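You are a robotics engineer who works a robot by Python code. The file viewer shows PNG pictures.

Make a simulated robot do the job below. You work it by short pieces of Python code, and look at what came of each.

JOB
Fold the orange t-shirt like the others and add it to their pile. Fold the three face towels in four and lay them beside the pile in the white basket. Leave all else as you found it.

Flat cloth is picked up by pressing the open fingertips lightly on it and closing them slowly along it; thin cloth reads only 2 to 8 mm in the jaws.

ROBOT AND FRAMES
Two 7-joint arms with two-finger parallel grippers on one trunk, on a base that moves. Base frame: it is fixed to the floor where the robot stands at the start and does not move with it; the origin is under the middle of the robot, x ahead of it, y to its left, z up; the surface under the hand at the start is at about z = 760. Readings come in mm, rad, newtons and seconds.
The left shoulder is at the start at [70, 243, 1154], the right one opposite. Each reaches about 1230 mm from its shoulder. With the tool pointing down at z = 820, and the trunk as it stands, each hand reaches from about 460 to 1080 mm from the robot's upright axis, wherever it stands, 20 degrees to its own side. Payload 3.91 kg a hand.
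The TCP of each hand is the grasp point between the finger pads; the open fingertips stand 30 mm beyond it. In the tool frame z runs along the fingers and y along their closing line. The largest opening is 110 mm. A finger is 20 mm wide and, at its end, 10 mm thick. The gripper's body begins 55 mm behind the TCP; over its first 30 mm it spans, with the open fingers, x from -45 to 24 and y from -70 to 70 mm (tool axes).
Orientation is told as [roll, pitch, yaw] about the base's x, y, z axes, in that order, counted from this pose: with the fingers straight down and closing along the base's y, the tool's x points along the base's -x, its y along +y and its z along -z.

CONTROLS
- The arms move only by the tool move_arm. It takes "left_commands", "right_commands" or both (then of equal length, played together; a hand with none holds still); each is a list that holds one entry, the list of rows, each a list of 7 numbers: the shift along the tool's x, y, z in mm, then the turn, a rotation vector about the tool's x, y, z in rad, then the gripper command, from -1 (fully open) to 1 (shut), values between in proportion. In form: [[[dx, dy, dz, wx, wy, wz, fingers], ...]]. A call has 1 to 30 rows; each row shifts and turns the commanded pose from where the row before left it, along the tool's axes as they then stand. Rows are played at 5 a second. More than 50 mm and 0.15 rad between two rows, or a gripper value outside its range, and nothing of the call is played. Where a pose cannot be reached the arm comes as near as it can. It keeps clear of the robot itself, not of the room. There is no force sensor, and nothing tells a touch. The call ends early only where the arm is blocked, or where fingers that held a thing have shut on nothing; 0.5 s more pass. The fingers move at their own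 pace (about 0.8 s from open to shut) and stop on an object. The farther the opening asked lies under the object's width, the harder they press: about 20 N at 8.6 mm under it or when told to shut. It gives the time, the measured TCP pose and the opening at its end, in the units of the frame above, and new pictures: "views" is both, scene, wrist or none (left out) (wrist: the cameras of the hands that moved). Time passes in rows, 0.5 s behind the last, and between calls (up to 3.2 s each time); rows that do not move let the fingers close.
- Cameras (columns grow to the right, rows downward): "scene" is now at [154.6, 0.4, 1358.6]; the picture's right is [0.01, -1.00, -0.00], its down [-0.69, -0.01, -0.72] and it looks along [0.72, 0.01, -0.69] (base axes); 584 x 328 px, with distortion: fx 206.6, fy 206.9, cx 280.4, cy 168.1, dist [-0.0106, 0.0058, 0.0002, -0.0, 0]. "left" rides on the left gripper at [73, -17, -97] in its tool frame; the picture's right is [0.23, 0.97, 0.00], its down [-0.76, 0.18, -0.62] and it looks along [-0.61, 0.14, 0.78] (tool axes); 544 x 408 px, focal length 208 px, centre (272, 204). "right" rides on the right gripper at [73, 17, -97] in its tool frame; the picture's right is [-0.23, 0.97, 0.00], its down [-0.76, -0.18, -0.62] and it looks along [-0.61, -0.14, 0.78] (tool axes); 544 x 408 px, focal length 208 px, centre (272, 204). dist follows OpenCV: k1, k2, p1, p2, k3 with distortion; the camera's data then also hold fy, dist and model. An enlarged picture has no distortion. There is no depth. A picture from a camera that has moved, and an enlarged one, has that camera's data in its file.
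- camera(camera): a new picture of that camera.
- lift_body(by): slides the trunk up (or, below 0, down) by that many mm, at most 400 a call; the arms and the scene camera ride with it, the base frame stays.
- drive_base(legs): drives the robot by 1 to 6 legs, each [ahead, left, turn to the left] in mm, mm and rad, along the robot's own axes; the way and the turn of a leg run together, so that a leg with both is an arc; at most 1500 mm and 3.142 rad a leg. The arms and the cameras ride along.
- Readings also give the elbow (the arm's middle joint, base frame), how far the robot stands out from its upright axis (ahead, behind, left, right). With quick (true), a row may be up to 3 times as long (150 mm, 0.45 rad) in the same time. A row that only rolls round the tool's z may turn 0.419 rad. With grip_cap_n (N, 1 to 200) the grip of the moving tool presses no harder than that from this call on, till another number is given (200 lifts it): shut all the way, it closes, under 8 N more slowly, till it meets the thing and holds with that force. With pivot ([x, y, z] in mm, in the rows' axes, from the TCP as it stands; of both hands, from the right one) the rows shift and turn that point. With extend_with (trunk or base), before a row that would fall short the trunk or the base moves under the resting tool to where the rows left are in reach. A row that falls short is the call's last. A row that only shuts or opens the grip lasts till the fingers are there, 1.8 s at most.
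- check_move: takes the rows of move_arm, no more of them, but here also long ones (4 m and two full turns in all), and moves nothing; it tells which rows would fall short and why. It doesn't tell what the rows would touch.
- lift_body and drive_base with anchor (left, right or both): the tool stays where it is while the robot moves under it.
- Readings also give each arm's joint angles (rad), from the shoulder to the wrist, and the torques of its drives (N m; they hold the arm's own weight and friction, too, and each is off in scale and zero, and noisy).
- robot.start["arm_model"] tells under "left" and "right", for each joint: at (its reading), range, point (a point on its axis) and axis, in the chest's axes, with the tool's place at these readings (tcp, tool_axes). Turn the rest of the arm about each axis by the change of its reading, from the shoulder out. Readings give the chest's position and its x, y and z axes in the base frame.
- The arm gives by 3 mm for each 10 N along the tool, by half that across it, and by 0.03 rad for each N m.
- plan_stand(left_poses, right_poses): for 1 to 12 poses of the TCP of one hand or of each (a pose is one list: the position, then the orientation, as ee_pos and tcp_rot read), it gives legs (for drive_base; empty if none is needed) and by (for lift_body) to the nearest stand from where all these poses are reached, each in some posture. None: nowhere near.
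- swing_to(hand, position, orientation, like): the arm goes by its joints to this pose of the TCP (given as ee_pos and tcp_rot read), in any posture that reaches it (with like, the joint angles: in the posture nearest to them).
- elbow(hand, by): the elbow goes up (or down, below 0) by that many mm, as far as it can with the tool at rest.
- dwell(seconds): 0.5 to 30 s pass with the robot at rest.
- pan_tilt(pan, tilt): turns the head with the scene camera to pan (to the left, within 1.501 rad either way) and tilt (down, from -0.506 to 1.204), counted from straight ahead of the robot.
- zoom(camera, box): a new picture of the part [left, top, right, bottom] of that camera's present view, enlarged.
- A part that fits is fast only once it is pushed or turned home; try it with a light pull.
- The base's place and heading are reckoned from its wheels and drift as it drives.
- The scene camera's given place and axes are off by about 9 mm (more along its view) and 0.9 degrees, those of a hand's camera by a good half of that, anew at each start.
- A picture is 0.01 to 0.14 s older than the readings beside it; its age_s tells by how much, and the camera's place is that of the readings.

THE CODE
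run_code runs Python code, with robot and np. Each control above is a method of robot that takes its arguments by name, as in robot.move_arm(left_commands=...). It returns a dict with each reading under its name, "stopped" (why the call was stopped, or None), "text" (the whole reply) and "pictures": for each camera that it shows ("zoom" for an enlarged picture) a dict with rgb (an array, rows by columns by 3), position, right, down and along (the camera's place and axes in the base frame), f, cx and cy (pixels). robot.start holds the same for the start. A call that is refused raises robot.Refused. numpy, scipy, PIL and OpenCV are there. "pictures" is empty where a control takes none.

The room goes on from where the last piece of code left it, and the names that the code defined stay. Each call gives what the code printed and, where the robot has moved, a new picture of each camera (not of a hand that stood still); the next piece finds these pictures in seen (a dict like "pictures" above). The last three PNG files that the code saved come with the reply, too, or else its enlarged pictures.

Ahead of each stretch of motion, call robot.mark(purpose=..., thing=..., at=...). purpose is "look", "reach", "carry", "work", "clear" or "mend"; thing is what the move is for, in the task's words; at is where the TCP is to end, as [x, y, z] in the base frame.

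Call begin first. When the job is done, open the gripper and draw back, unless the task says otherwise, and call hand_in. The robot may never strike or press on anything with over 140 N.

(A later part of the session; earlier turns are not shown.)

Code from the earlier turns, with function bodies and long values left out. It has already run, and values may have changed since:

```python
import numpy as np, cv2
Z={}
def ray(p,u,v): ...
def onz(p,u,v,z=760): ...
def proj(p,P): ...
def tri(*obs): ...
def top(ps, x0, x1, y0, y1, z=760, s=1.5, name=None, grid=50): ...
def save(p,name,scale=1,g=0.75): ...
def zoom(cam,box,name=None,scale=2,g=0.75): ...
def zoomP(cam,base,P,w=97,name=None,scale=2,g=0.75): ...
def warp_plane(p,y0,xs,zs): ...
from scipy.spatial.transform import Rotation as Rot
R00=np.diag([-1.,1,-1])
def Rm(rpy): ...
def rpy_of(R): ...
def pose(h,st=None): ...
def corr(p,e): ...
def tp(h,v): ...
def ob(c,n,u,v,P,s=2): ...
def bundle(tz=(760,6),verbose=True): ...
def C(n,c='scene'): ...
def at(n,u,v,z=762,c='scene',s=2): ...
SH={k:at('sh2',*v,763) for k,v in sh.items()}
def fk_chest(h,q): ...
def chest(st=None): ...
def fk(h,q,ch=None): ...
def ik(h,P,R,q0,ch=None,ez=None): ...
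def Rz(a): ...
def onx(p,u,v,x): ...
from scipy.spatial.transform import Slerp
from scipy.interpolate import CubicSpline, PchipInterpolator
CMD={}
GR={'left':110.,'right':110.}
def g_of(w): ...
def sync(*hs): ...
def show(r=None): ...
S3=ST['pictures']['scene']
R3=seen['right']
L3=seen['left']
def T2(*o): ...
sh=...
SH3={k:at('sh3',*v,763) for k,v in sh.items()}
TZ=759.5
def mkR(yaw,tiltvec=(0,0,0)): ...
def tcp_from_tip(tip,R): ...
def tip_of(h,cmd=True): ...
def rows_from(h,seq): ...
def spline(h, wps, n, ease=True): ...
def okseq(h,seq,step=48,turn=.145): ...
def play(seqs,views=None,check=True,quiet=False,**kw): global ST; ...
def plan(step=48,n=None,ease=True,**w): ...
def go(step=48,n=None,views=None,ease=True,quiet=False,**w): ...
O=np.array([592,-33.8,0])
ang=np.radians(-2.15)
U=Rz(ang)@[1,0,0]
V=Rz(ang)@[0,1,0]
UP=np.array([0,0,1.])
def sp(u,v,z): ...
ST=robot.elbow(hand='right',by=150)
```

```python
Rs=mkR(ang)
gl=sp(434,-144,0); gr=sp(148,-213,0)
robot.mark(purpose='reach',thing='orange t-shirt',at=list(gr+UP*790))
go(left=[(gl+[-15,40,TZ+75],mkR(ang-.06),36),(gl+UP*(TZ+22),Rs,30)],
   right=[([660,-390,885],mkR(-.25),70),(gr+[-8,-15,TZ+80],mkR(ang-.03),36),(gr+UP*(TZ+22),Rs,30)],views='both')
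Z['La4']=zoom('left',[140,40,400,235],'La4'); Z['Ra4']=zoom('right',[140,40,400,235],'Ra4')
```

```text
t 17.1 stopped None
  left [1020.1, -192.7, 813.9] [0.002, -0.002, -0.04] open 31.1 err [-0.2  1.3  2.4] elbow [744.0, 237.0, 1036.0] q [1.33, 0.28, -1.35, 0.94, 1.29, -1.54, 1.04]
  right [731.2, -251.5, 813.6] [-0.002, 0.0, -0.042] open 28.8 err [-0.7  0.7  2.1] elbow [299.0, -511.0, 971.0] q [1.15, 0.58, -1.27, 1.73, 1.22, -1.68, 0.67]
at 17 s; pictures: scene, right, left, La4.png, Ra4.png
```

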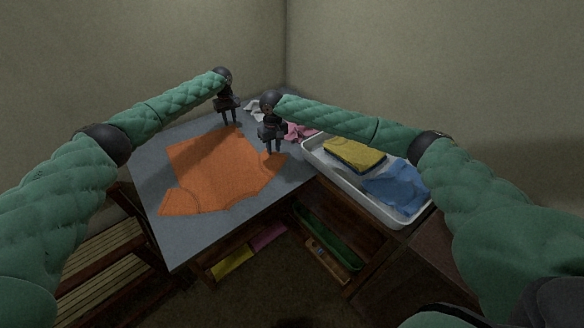

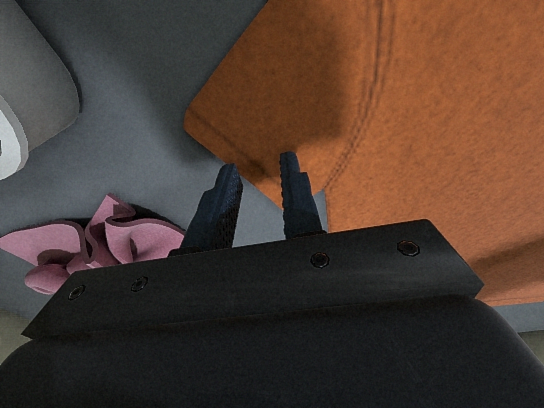

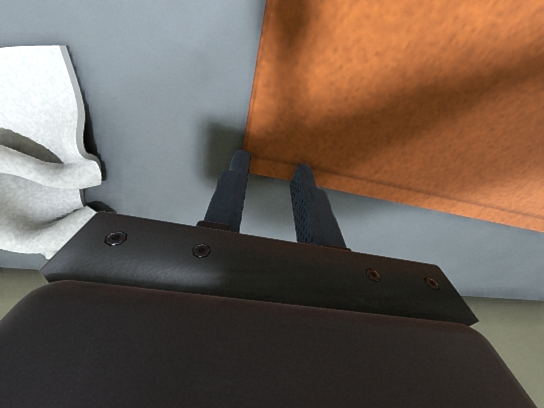

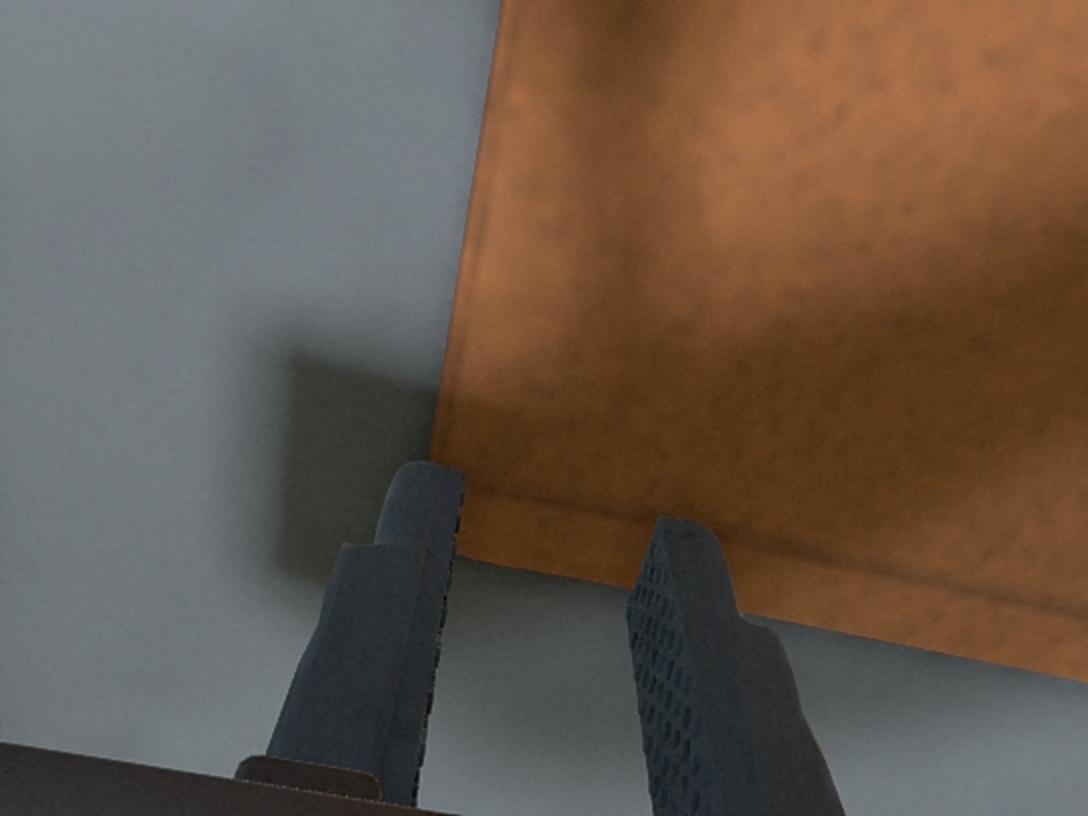

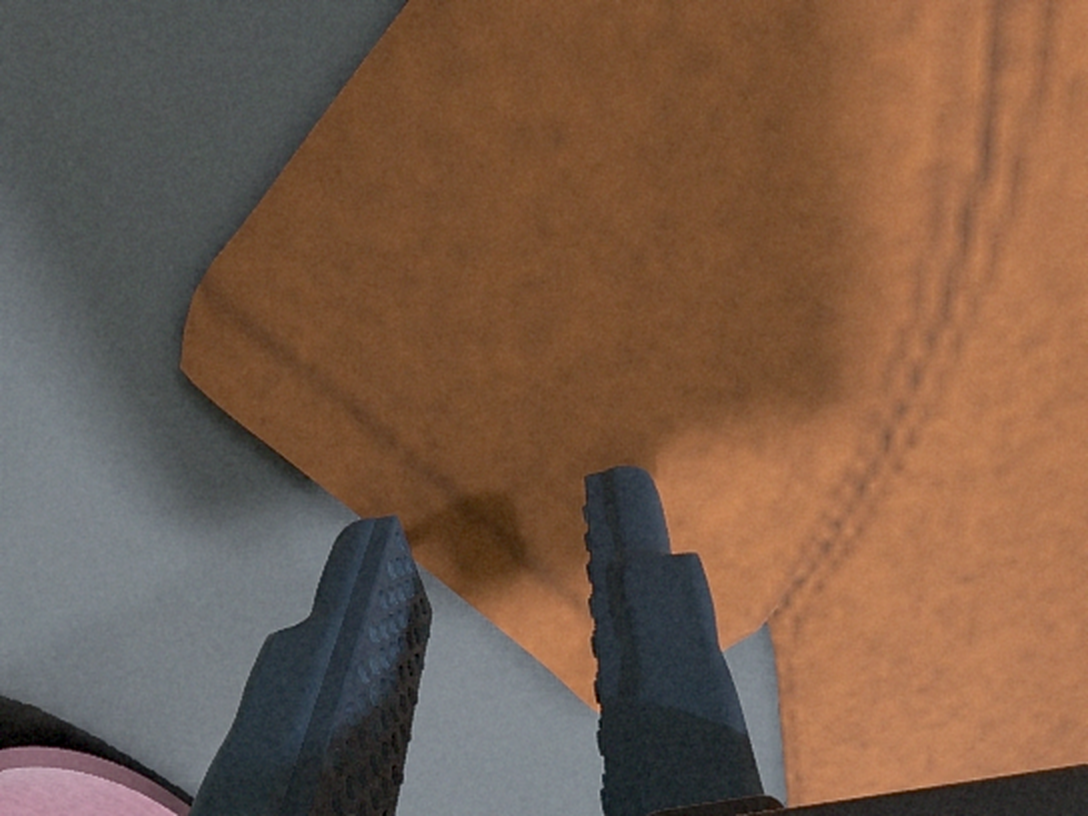

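```python
r=robot.camera(camera='left'); print(r['text'])
def uvw(p): return np.array([(p-O)@U,(p-O)@V,p[2]]).round(1)
print('apR',T2(('sh3','scene',843,265),('Ra4','right',768,622)))
Z['L4']=seen['left'];Z['R4']=seen['right']
print('whiteA',T2(('sh3','scene',836,56),('L4','left',132,90)))
for z in (760,763):
    print([uvw(at('La4',u,v,z,'left')) for u,v in [(432,455),(500,5),(480,561),(1080,681)]])
    print([uvw(at('Ra4',u,v,z,'right')) for u,v in [(181,368),(595,708),(768,622)]])
```

```text
taken
apR (array([ 774.53034495, -208.68730339,  761.02285602]), [1.2, 1.2])
whiteA (array([ 975.09297842, -319.98947911,  765.01181089]), [1.7, 1.7])
[array([ 433.5, -164.8,  760. ]), array([ 367. , -165.1,  760. ]), array([ 453.4, -152.2,  760. ]), array([453.1, -17.8, 760. ])]
[array([ 114.3, -260.6,  760. ]), array([ 203. , -207.3,  760. ]), array([ 188.3, -168.3,  760. ])]
[array([ 432.1, -164.6,  763. ]), array([ 367., -165.,  763.]), array([ 451.6, -152.4,  763. ]), array([451.3, -20.6, 763. ])]
[array([ 113.5, -259.2,  763. ]), array([ 200.5, -206.9,  763. ]), array([ 186.2, -168.6,  763. ])]
at 17 s; pictures: none, as the robot has not moved
```

```python
t0={h:np.array(ST[h+'_joint torques']) for h in CMD}
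go(step=9,left=[(gl+UP*(TZ-1),Rs,30)],right=[(gr+UP*(TZ-1),Rs,30)],views='wrist')
for h in CMD: print(h,t0[h],ST[h+'_joint torques'])
```

```text
t 18.4 stopped None
  left [1019.5, -193.2, 792.6] [0.004, 0.0, -0.04] open 28.6 err [-0.8  0.8  4.1] elbow [740.0, 232.0, 1025.0] q [1.31, 0.27, -1.35, 0.92, 1.28, -1.52, 1.03]
  right [731.3, -251.3, 792.8] [-0.004, -0.002, -0.04] open 28.8 err [-0.6  0.9  4.3] elbow [297.0, -509.0, 965.0] q [1.14, 0.58, -1.29, 1.71, 1.21, -1.65, 0.66]
left [ 5.781e+01 -8.680e+00  2.031e+01  8.220e+00 -6.000e-02 -3.000e-02
  1.900e-01] [53.36, -9.39, 18.21, 8.92, 0.11, 0.15, -0.17]
right [44.03  4.9  15.98  6.14 -0.24  0.45 -0.5 ] [40.84, 5.91, 14.49, 5.51, -0.07, 0.43, -0.56]
at 18 s; pictures: scene, right, left
```

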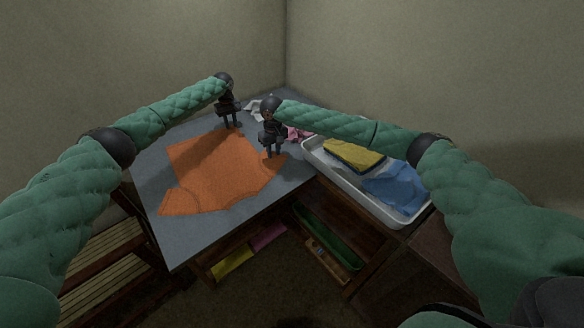

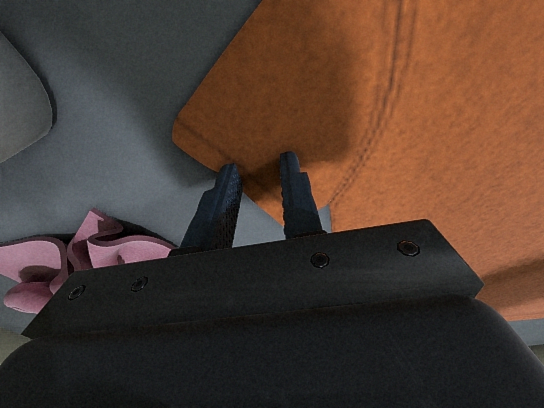

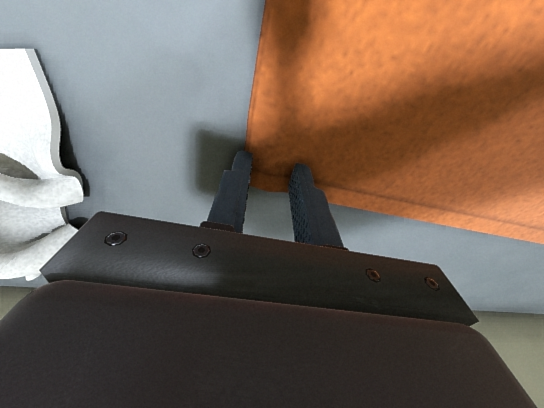

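```python
def pinch_seq(h,shift,ws=None):
    P,R=CMD[h]; w0=GR[h]
    ws=ws or [w for w in np.arange(w0-6,11,-6.)]+[0,0]
    out=[]
    for w in ws:
        k=min(1,(w0-max(w,5))/(w0-5)); out.append((P+np.array(shift)*k,R,float(w)))
    return out
robot.mark(purpose='work',thing='orange t-shirt',at=list(sp(148,-200,790)))
play({h:pinch_seq(h,V*12) for h in('left','right')},views='wrist')
zoom('left',[190,90,360,218],'a'); zoom('right',[180,90,350,218],'b');
```

```text
t 19.5 stopped None
  left [1019.6, -183.8, 792.9] [-0.004, 0.0, -0.035] open 3.1 err [-1.1 -1.8  4.4] elbow [743.0, 245.0, 1022.0] q [1.3, 0.29, -1.35, 0.95, 1.28, -1.52, 1.04]
  right [731.6, -241.6, 792.6] [-0.007, -0.005, -0.042] open 2.8 err [-0.8 -1.4  4.1] elbow [302.0, -506.0, 963.0] q [1.13, 0.57, -1.29, 1.72, 1.2, -1.65, 0.68]
at 20 s; pictures: scene, right, left, a.png, b.png
```

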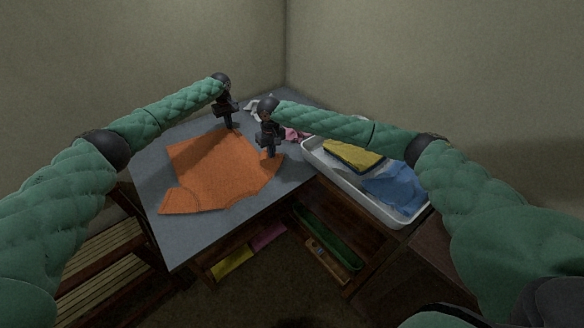

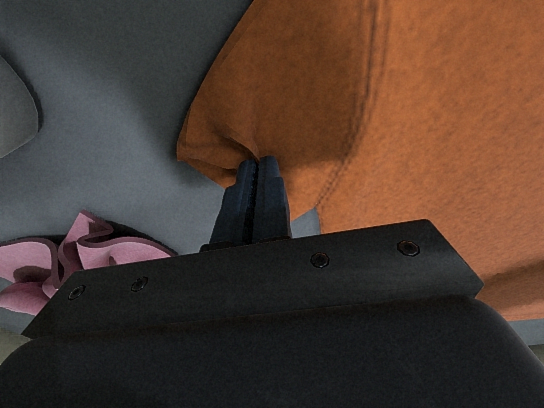

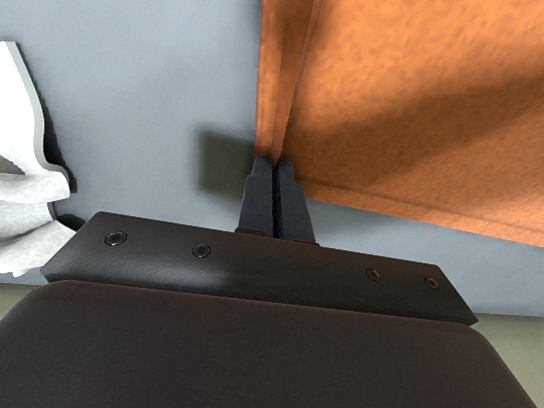

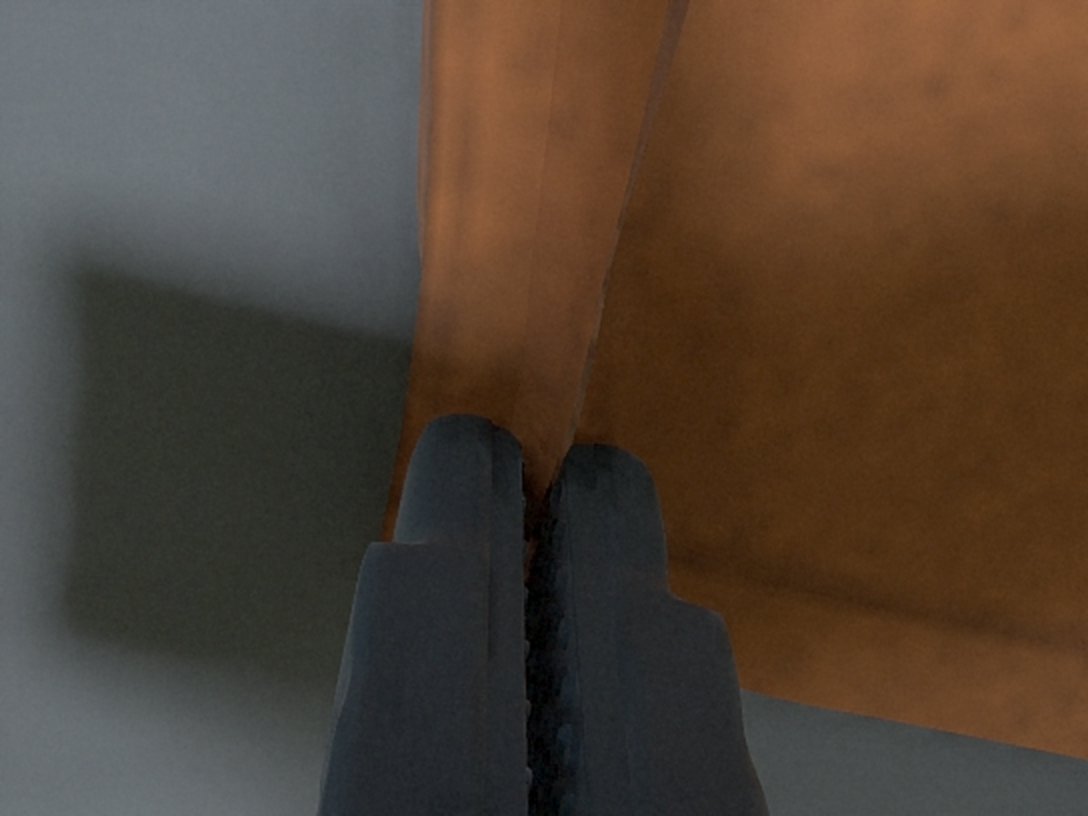

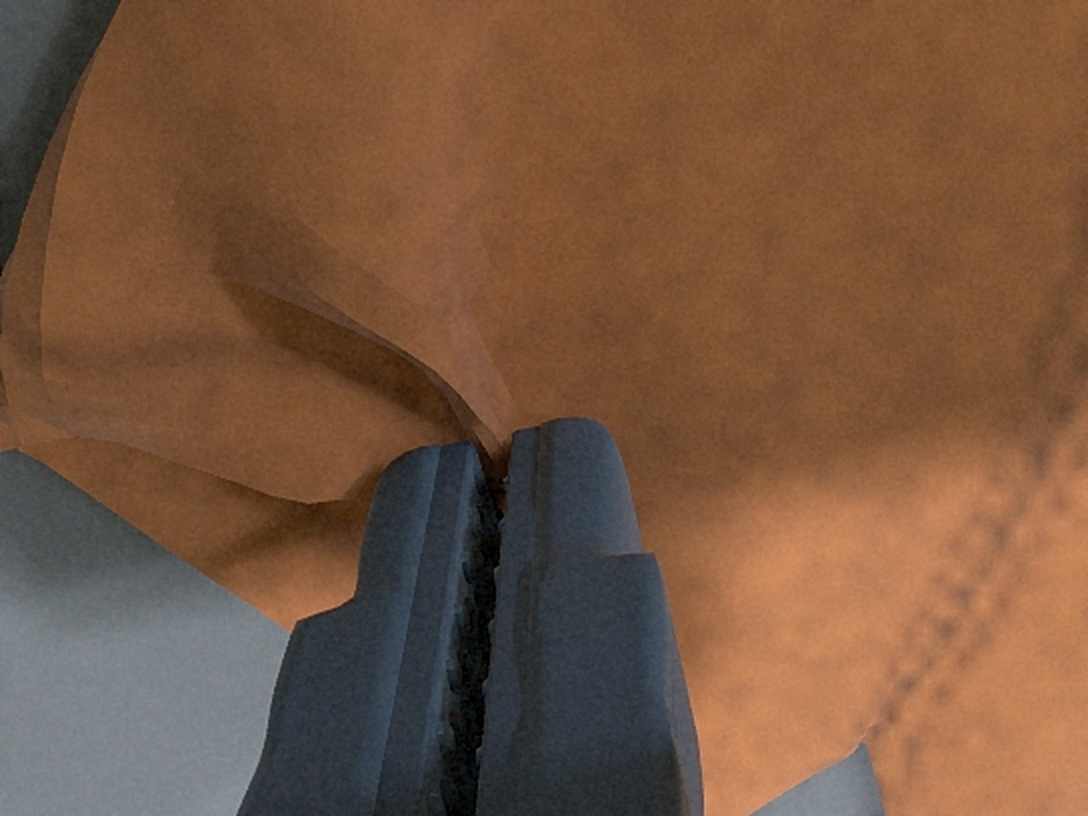

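```python
def arc_seq(p0,dirv,L,phis,k=0.8,z0=None,hend=14,tilt=0.6,yaw=None,tilt_from=0.25):
    # p0 start tip, dirv horizontal direction of travel, L distance to the fold line
    out=[]; ax=np.cross(UP,dirv)
    for ph in phis:
        f=ph/np.pi
        tip=np.array(p0,float)+dirv*L*(1-np.cos(ph)); tip[2]=z0+k*L*np.sin(ph)+hend*f*f
        tl=tilt*np.clip((f-tilt_from)/(0.9-tilt_from),0,1)
        R=mkR(yaw,ax*tl); out.append((tcp_from_tip(tip,R),R,0.))
    return out
pl=tip_of('left'); pr=tip_of('right'); print(uvw(pl),uvw(pr))
phis=np.radians([8,20,35,50,65,80,95,110])
play({'left':arc_seq(pl,V,42,phis,0.85,TZ+2,yaw=ang),'right':arc_seq(pr,V,111,phis,0.8,TZ+2,yaw=ang)},views='both')
zoomP('scene',S3,[820,-90,780],150,'a');
```

```text
[ 434.  -132.   758.5] [ 148.  -201.   758.5]
t 21.9 stopped None
  left [1022.8, -115.3, 830.2] [-0.337, 0.0, -0.037] open 2.8 err [-0.4  0.6  1.6] elbow [747.0, 375.0, 1001.0] q [1.22, 0.52, -1.2, 1.23, 1.39, -1.34, 1.03]
  right [738.3, -81.1, 880.1] [-0.33, 0.0, -0.042] open 2.5 err [-0.   0.4  1.6] elbow [441.0, -423.0, 1108.0] q [1.48, 0.3, -1.64, 1.77, 1.3, -1.78, 1.06]
at 22 s; pictures: scene, right, left, a.png
```

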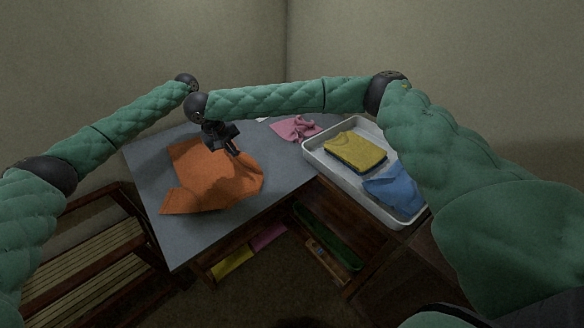

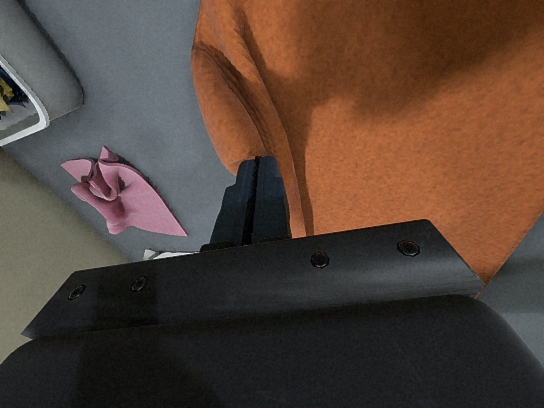

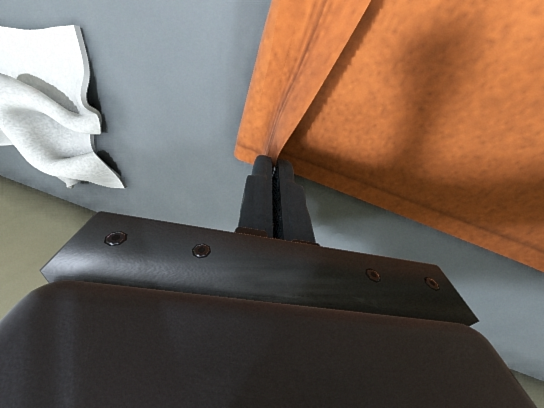

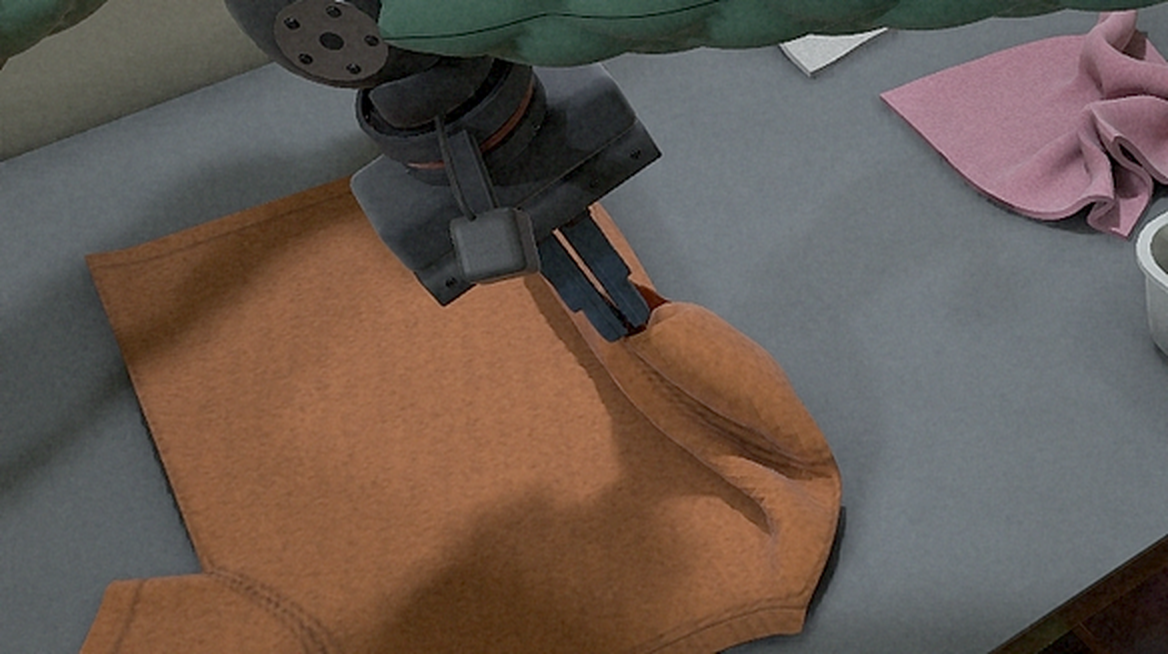

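```python
print(ST['chest position'],seen['scene']['position'])
def cur(c='scene'): return robot.camera(camera=c)['pictures'][c]
def topnow(P=(820,-50),w=190,box=(540,1120,-330,270),z=763,s=1.6,name='top',grid=50):
    S=cur(); p=zoomP('scene',S,[P[0],P[1],z],w); Z['last']=p; Z['lastS']=S
    top([C(S),C(p)],*box,z=z,s=s,name=name,grid=grid)
topnow()
zoom('left',[130,0,430,225],'a'); zoom('right',[130,0,430,225],'b');
```

```text
[74.1, 160.8, 1155.8] [ 196.3   90.  1356.6]
at 22 s; pictures: top.png, a.png, b.png
```

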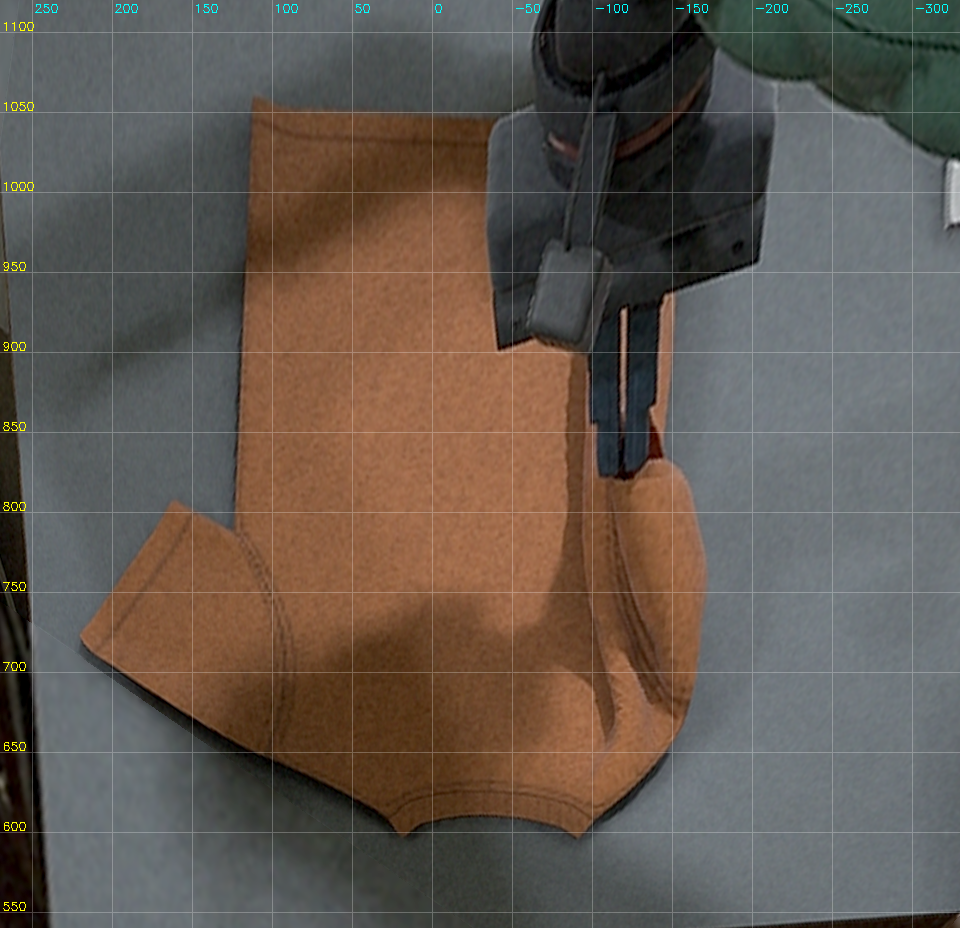

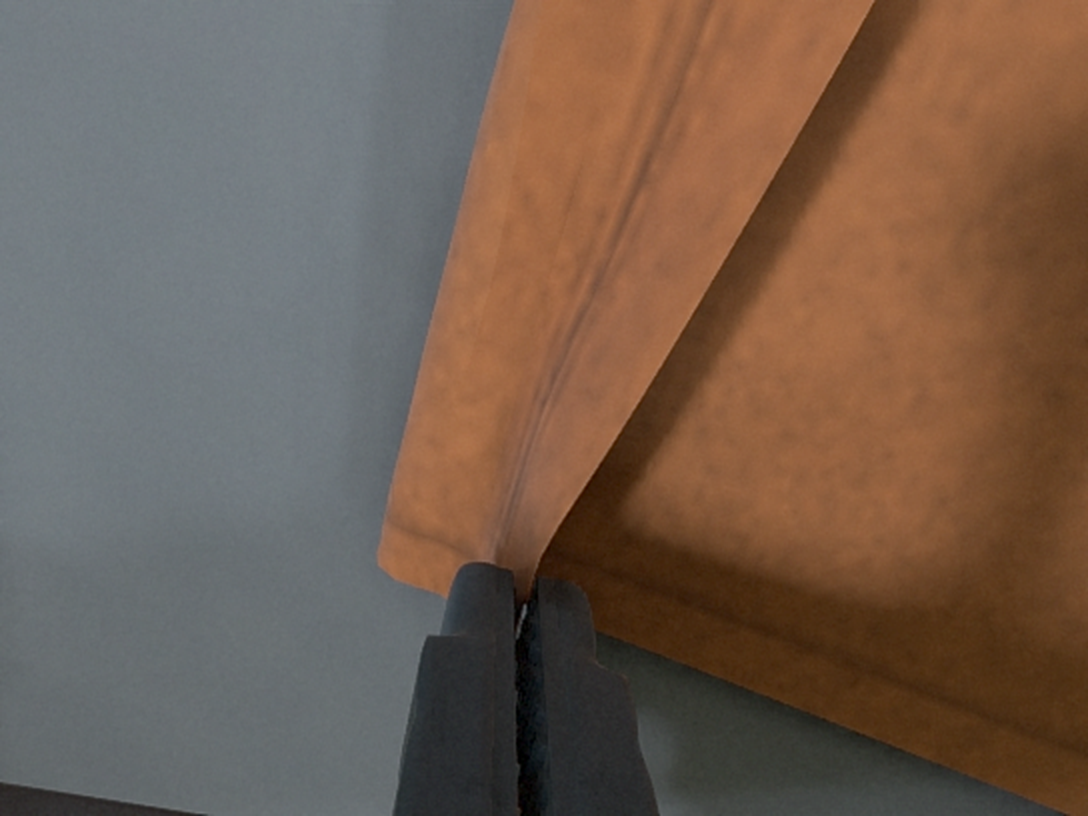

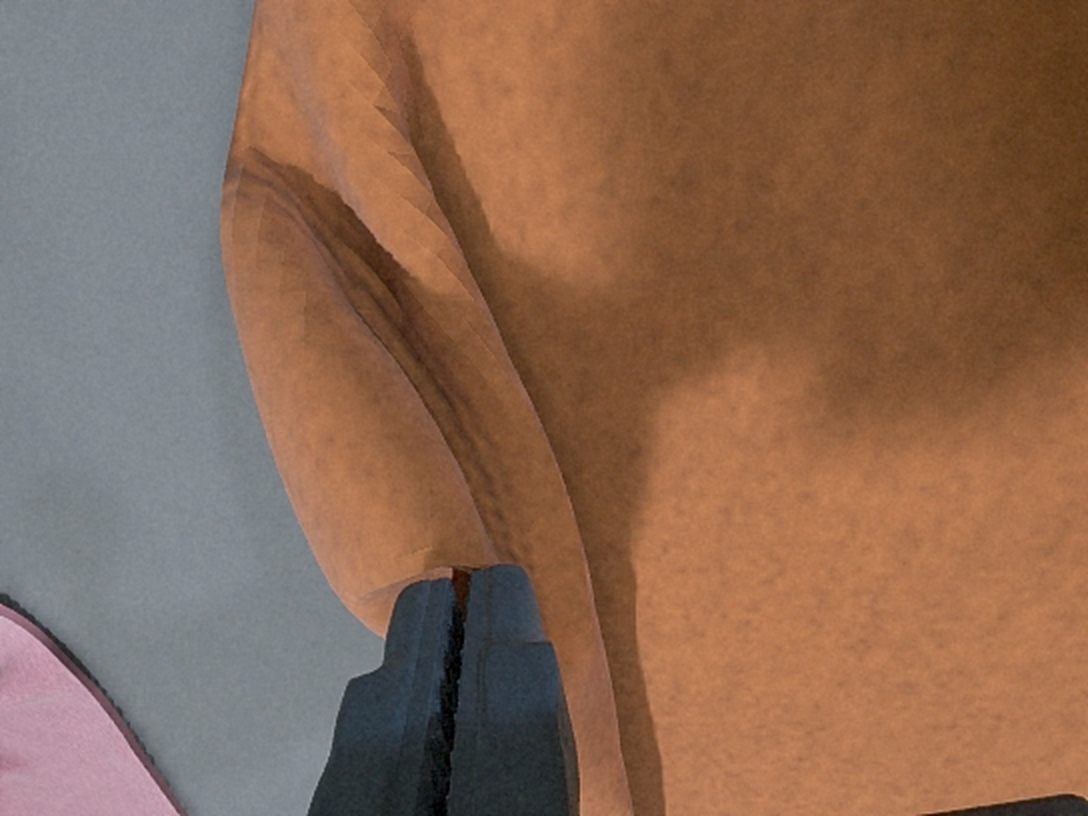

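```python
Rt=mkR(ang,np.cross(UP,V)*0.6); Rt2=mkR(ang,np.cross(UP,V)*0.5)
robot.mark(purpose='work',thing='orange t-shirt',at=list(sp(148,35,805)))
go(step=28,left=[(sp(434,-55,TZ+32),Rt2,0),(sp(434,-36,TZ+19),Rt,0)],right=[(sp(148,-12,TZ+65),Rt2,0),(sp(148,20,TZ+22),Rt,0)],views='both')
topnow()
zoom('left',[100,0,440,255],'a'); zoom('right',[60,0,400,255],'b');
```

```text
t 24.3 stopped None
  left [1024.5, -67.4, 803.9] [-0.602, -0.002, -0.038] open 2.8 err [-0.5  1.7  0.6] elbow [724.0, 447.0, 955.0] q [1.08, 0.64, -1.08, 1.32, 1.5, -1.14, 0.91]
  right [741.2, -0.1, 807.3] [-0.599, 0.002, -0.038] open 2.5 err [-0.1  2.3  1. ] elbow [516.0, -304.0, 1154.0] q [1.6, 0.04, -1.94, 1.65, 1.35, -1.76, 1.23]
at 25 s; pictures: scene, right, left, top.png, a.png, b.png
```

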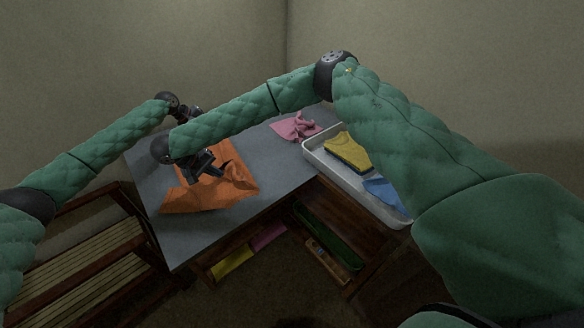

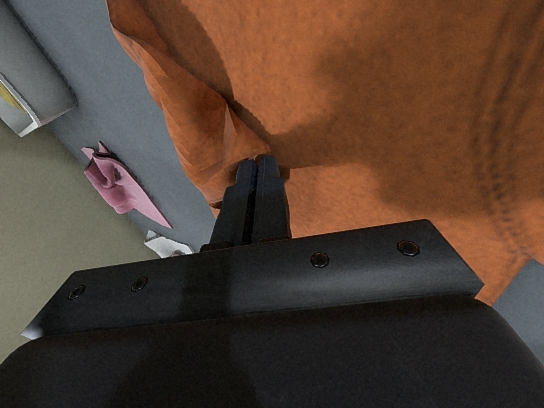

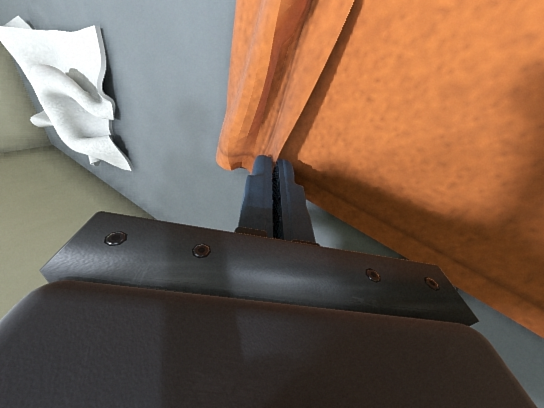

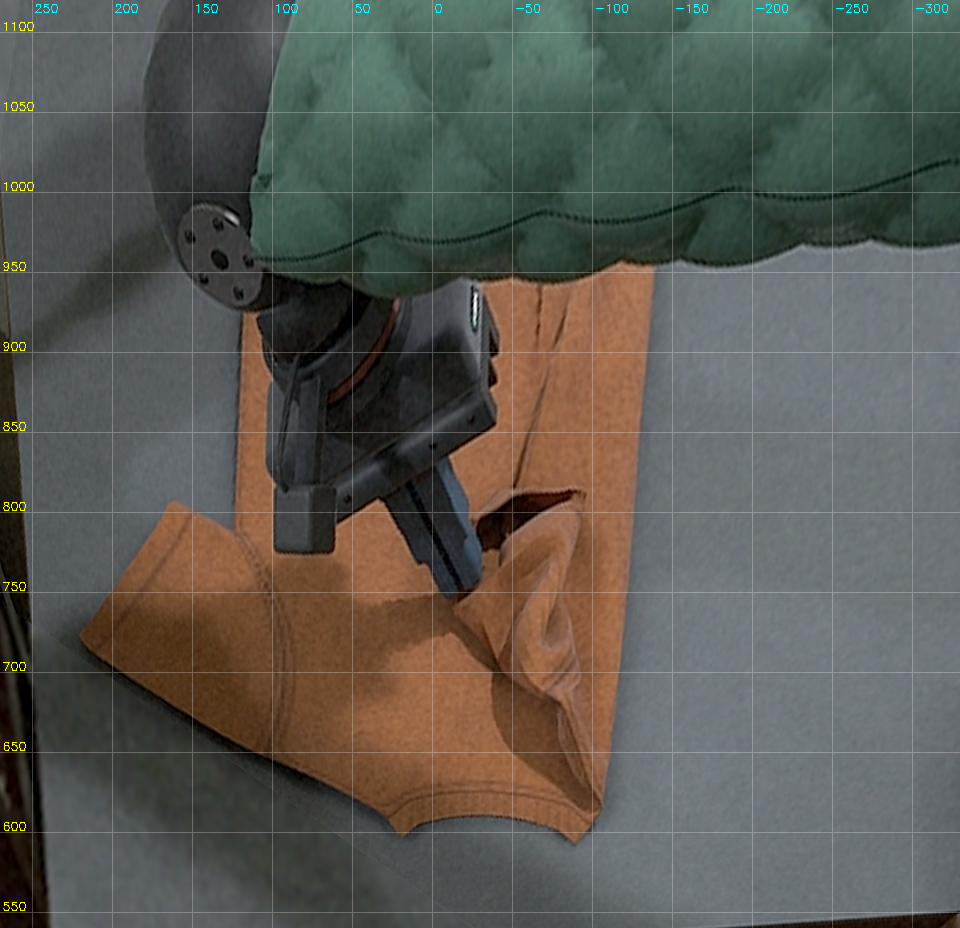

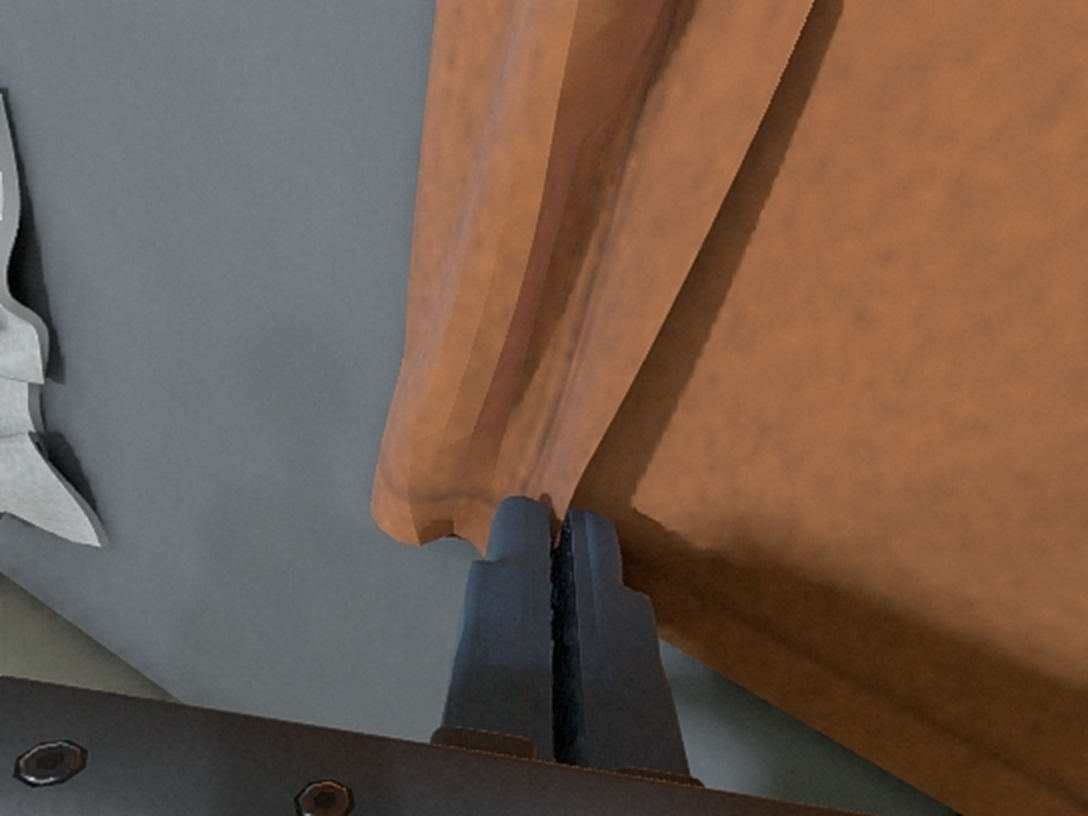

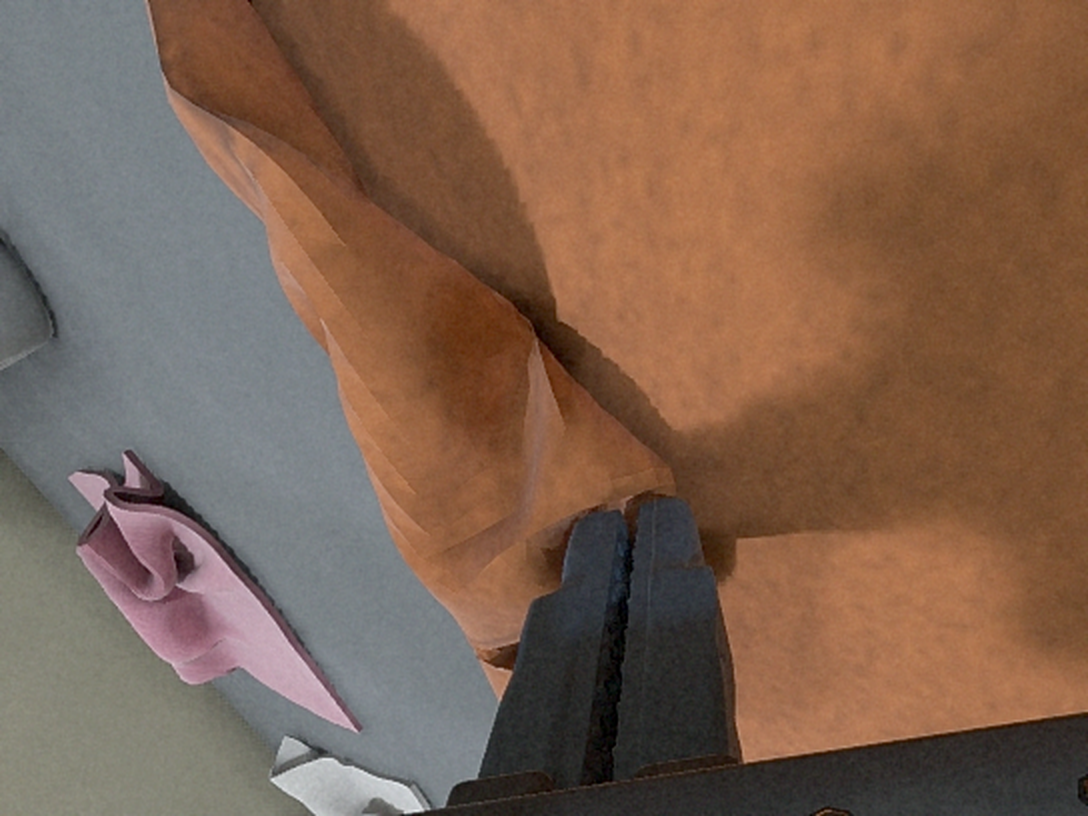

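```python
def hold(h,w,n=1): return [(CMD[h][0],CMD[h][1],w)]*n
s=plan(step=10,left=[(sp(434,-37,TZ+15),Rt,0)],right=[(sp(148,8,TZ+16),Rt,0)])
for h in s: s[h]+=[(s[h][-1][0],s[h][-1][1],24)]*2
play(s,quiet=True)
gl=sp(434,146,0); gr=sp(146,216,0)
robot.mark(purpose='reach',thing='orange t-shirt',at=list(gr+UP*790))
go(step=40,left=[(sp(434,-8,TZ+42),Rt,28),(sp(434,70,TZ+70),mkR(ang,np.cross(UP,V)*0.25),30),(gl+UP*(TZ+35),Rs,30)],
   right=[(sp(148,42,TZ+46),Rt,28),(sp(147,130,TZ+75),mkR(ang,np.cross(UP,V)*0.25),30),(gr+UP*(TZ+35),Rs,30)],views='both')
topnow()
```

```text
t 32.8 stopped None
  left [1030.5, 96.4, 826.0] [0.0, 0.002, -0.037] open 30.8 err [-0.7  0.6  1.5] elbow [733.0, 508.0, 1027.0] q [1.23, 0.78, -1.26, 1.41, 1.31, -1.58, 1.0]
  right [745.8, 178.2, 825.2] [-0.003, 0.0, -0.035] open 28.3 err [-0.2  1.6  0.7] elbow [528.0, -269.0, 1107.0] q [1.5, -0.02, -1.74, 1.62, 1.47, -1.41, 1.25]
at 33 s; pictures: scene, right, left, top.png
```

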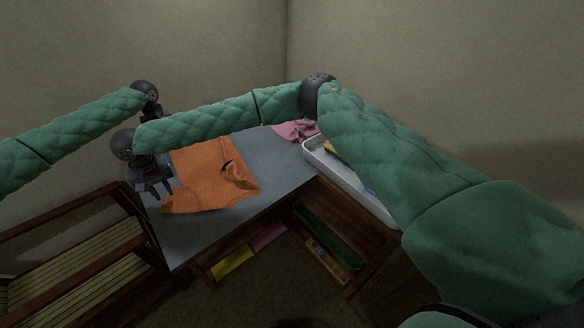

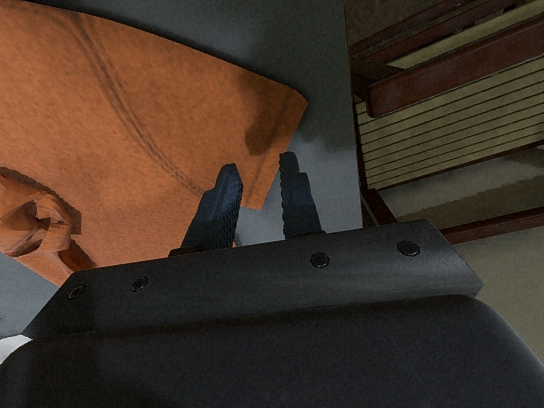

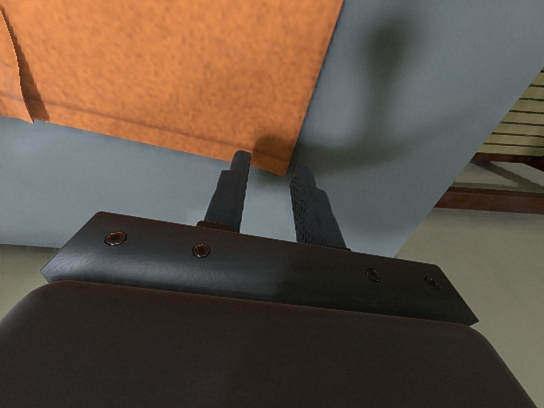

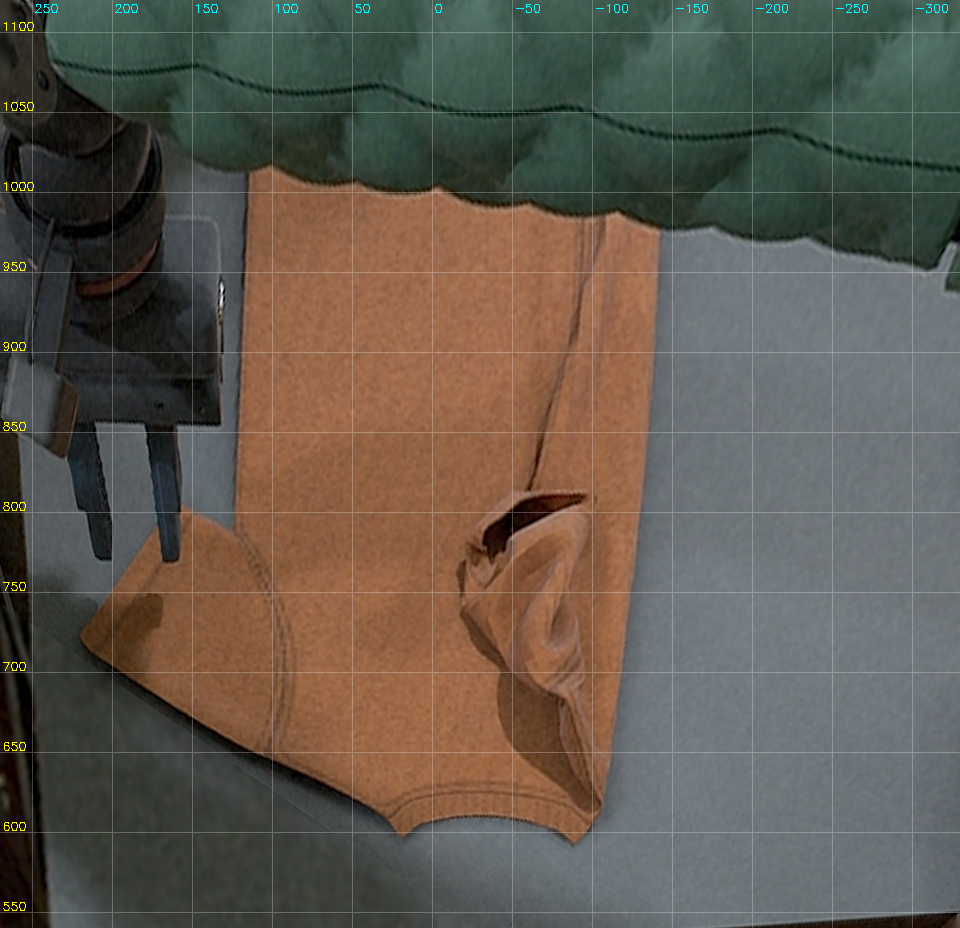

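```python
S=cur()
zoomP('scene',S,[720,-60,780],60,'a'); zoom('right',[0,150,140,300],'b'); zoom('left',[0,0,200,150],'c');
```

```text
at 33 s; pictures: a.png, b.png, c.png
```

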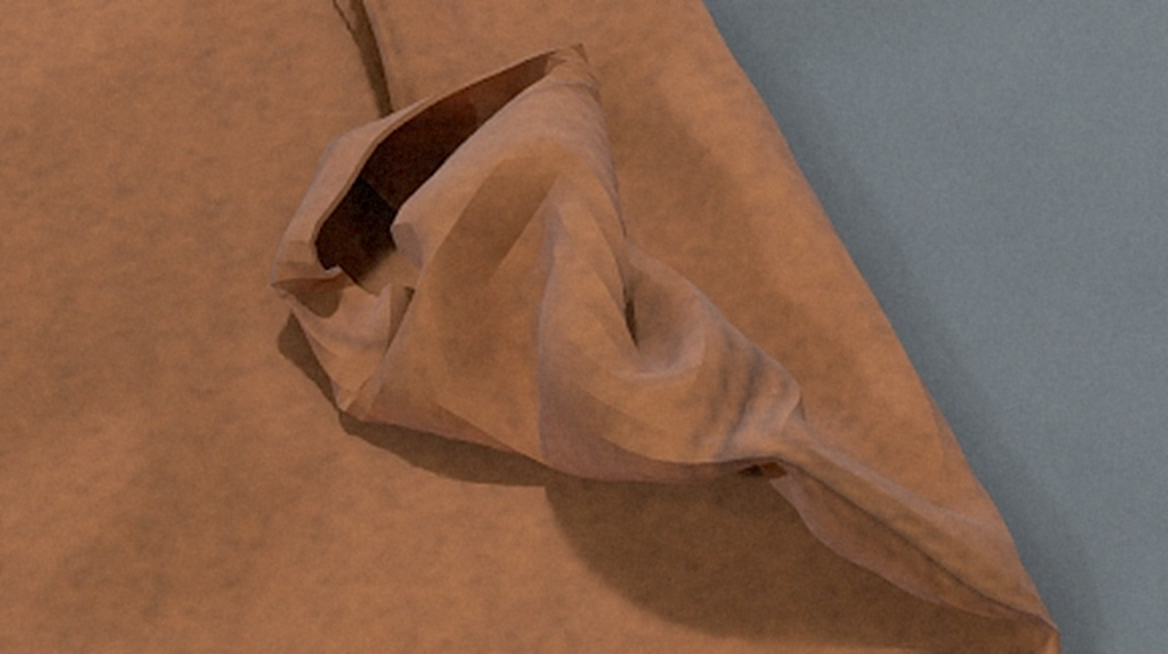

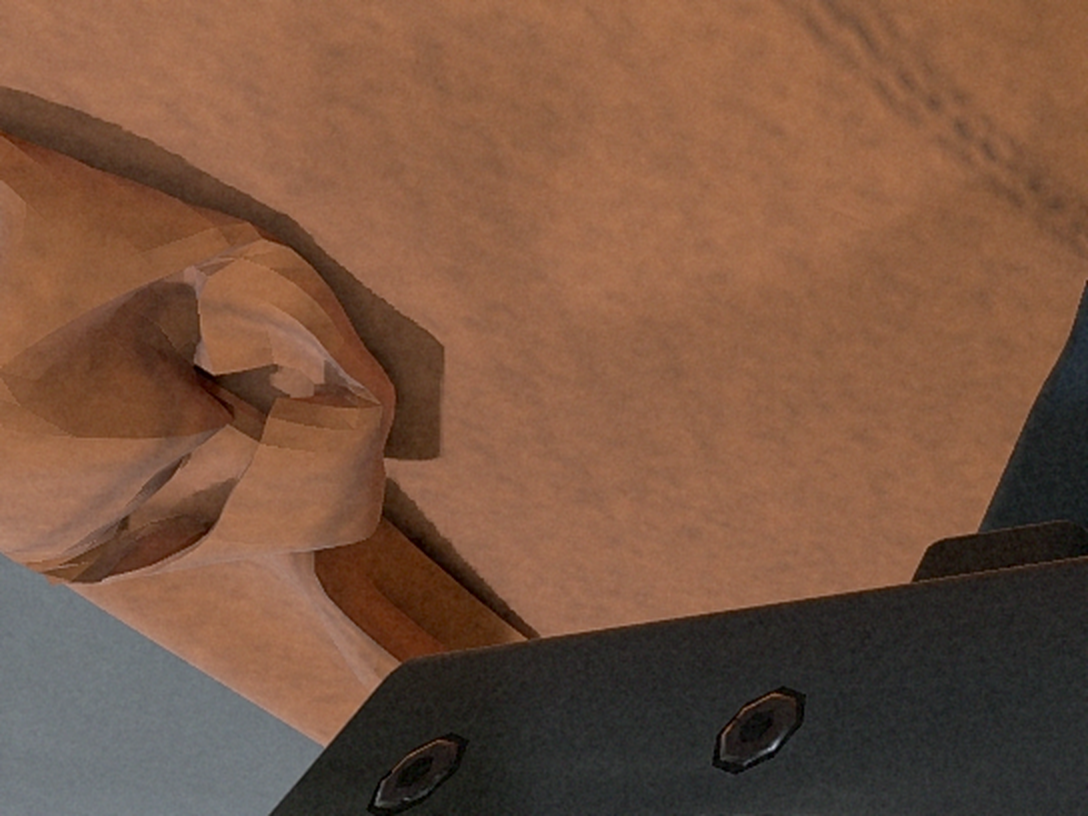

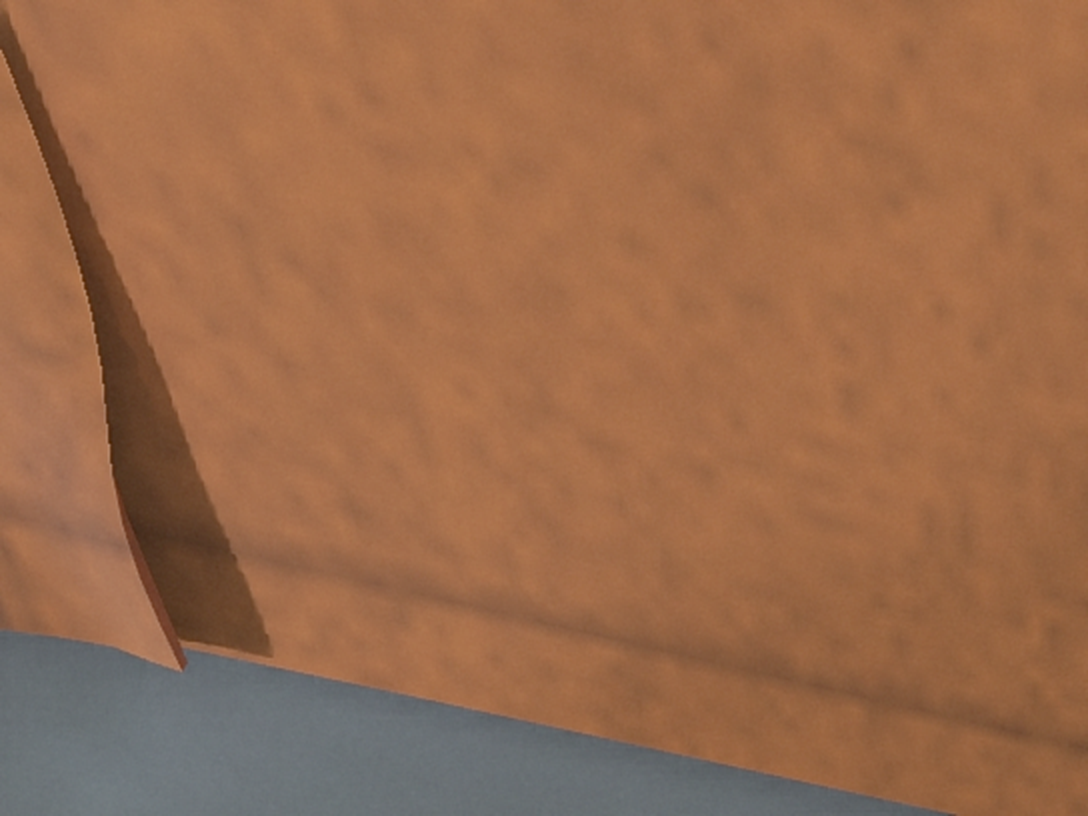

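```python
for nm,a,b in [('tip',(575,47),(55,578)),('grip',(275,285),(383,405)),('cuffnear',(395,230),(232,422)),('low',(340,408),(270,240)),('far',(330,145),(375,540)),('armpit',(388,112),(315,555))]:
    X,e=T2(('a','scene',*a),('b','right',*b)); print(nm,uvw(X),e)
```

```text
tip [188.4 -51.8 790.6] [1.0, 1.0]
grip [173.   21.6 776.5] [0.6, 0.6]
cuffnear [169.4  -3.1 780.1] [1.5, 1.5]
low [142.4  21.8 768.8] [0.9, 0.9]
far [199.4  -1.2 781.1] [0.3, 0.3]
armpit [200.1 -14.4 782.4] [0.7, 0.7]
at 33 s; pictures: none, as the robot has not moved
```

```python
robot.mark(purpose='mend',thing='orange t-shirt sleeve',at=list(sp(186,-47,806)))
go(step=42,right=[(sp(170,70,TZ+70),Rs,34),(sp(185,-42,TZ+58),Rs,36),(sp(186,-47,TZ+38),Rs,36)],views='wrist')
zoom('right',[150,50,390,230],'a');
```

```text
t 35.3 stopped None
  left [1031.0, 96.6, 825.3] [0.0, 0.003, -0.037] open 30.8 err [-0.2  0.8  0.8] elbow [733.0, 510.0, 1031.0] q [1.24, 0.78, -1.28, 1.41, 1.32, -1.57, 1.0]
  right [776.0, -86.9, 829.4] [-0.004, 0.004, -0.037] open 34.4 err [-0.1  0.8  1.9] elbow [427.0, -441.0, 1120.0] q [1.52, 0.35, -1.74, 1.67, 1.49, -1.39, 0.92]
at 35 s; pictures: scene, right, a.png
```

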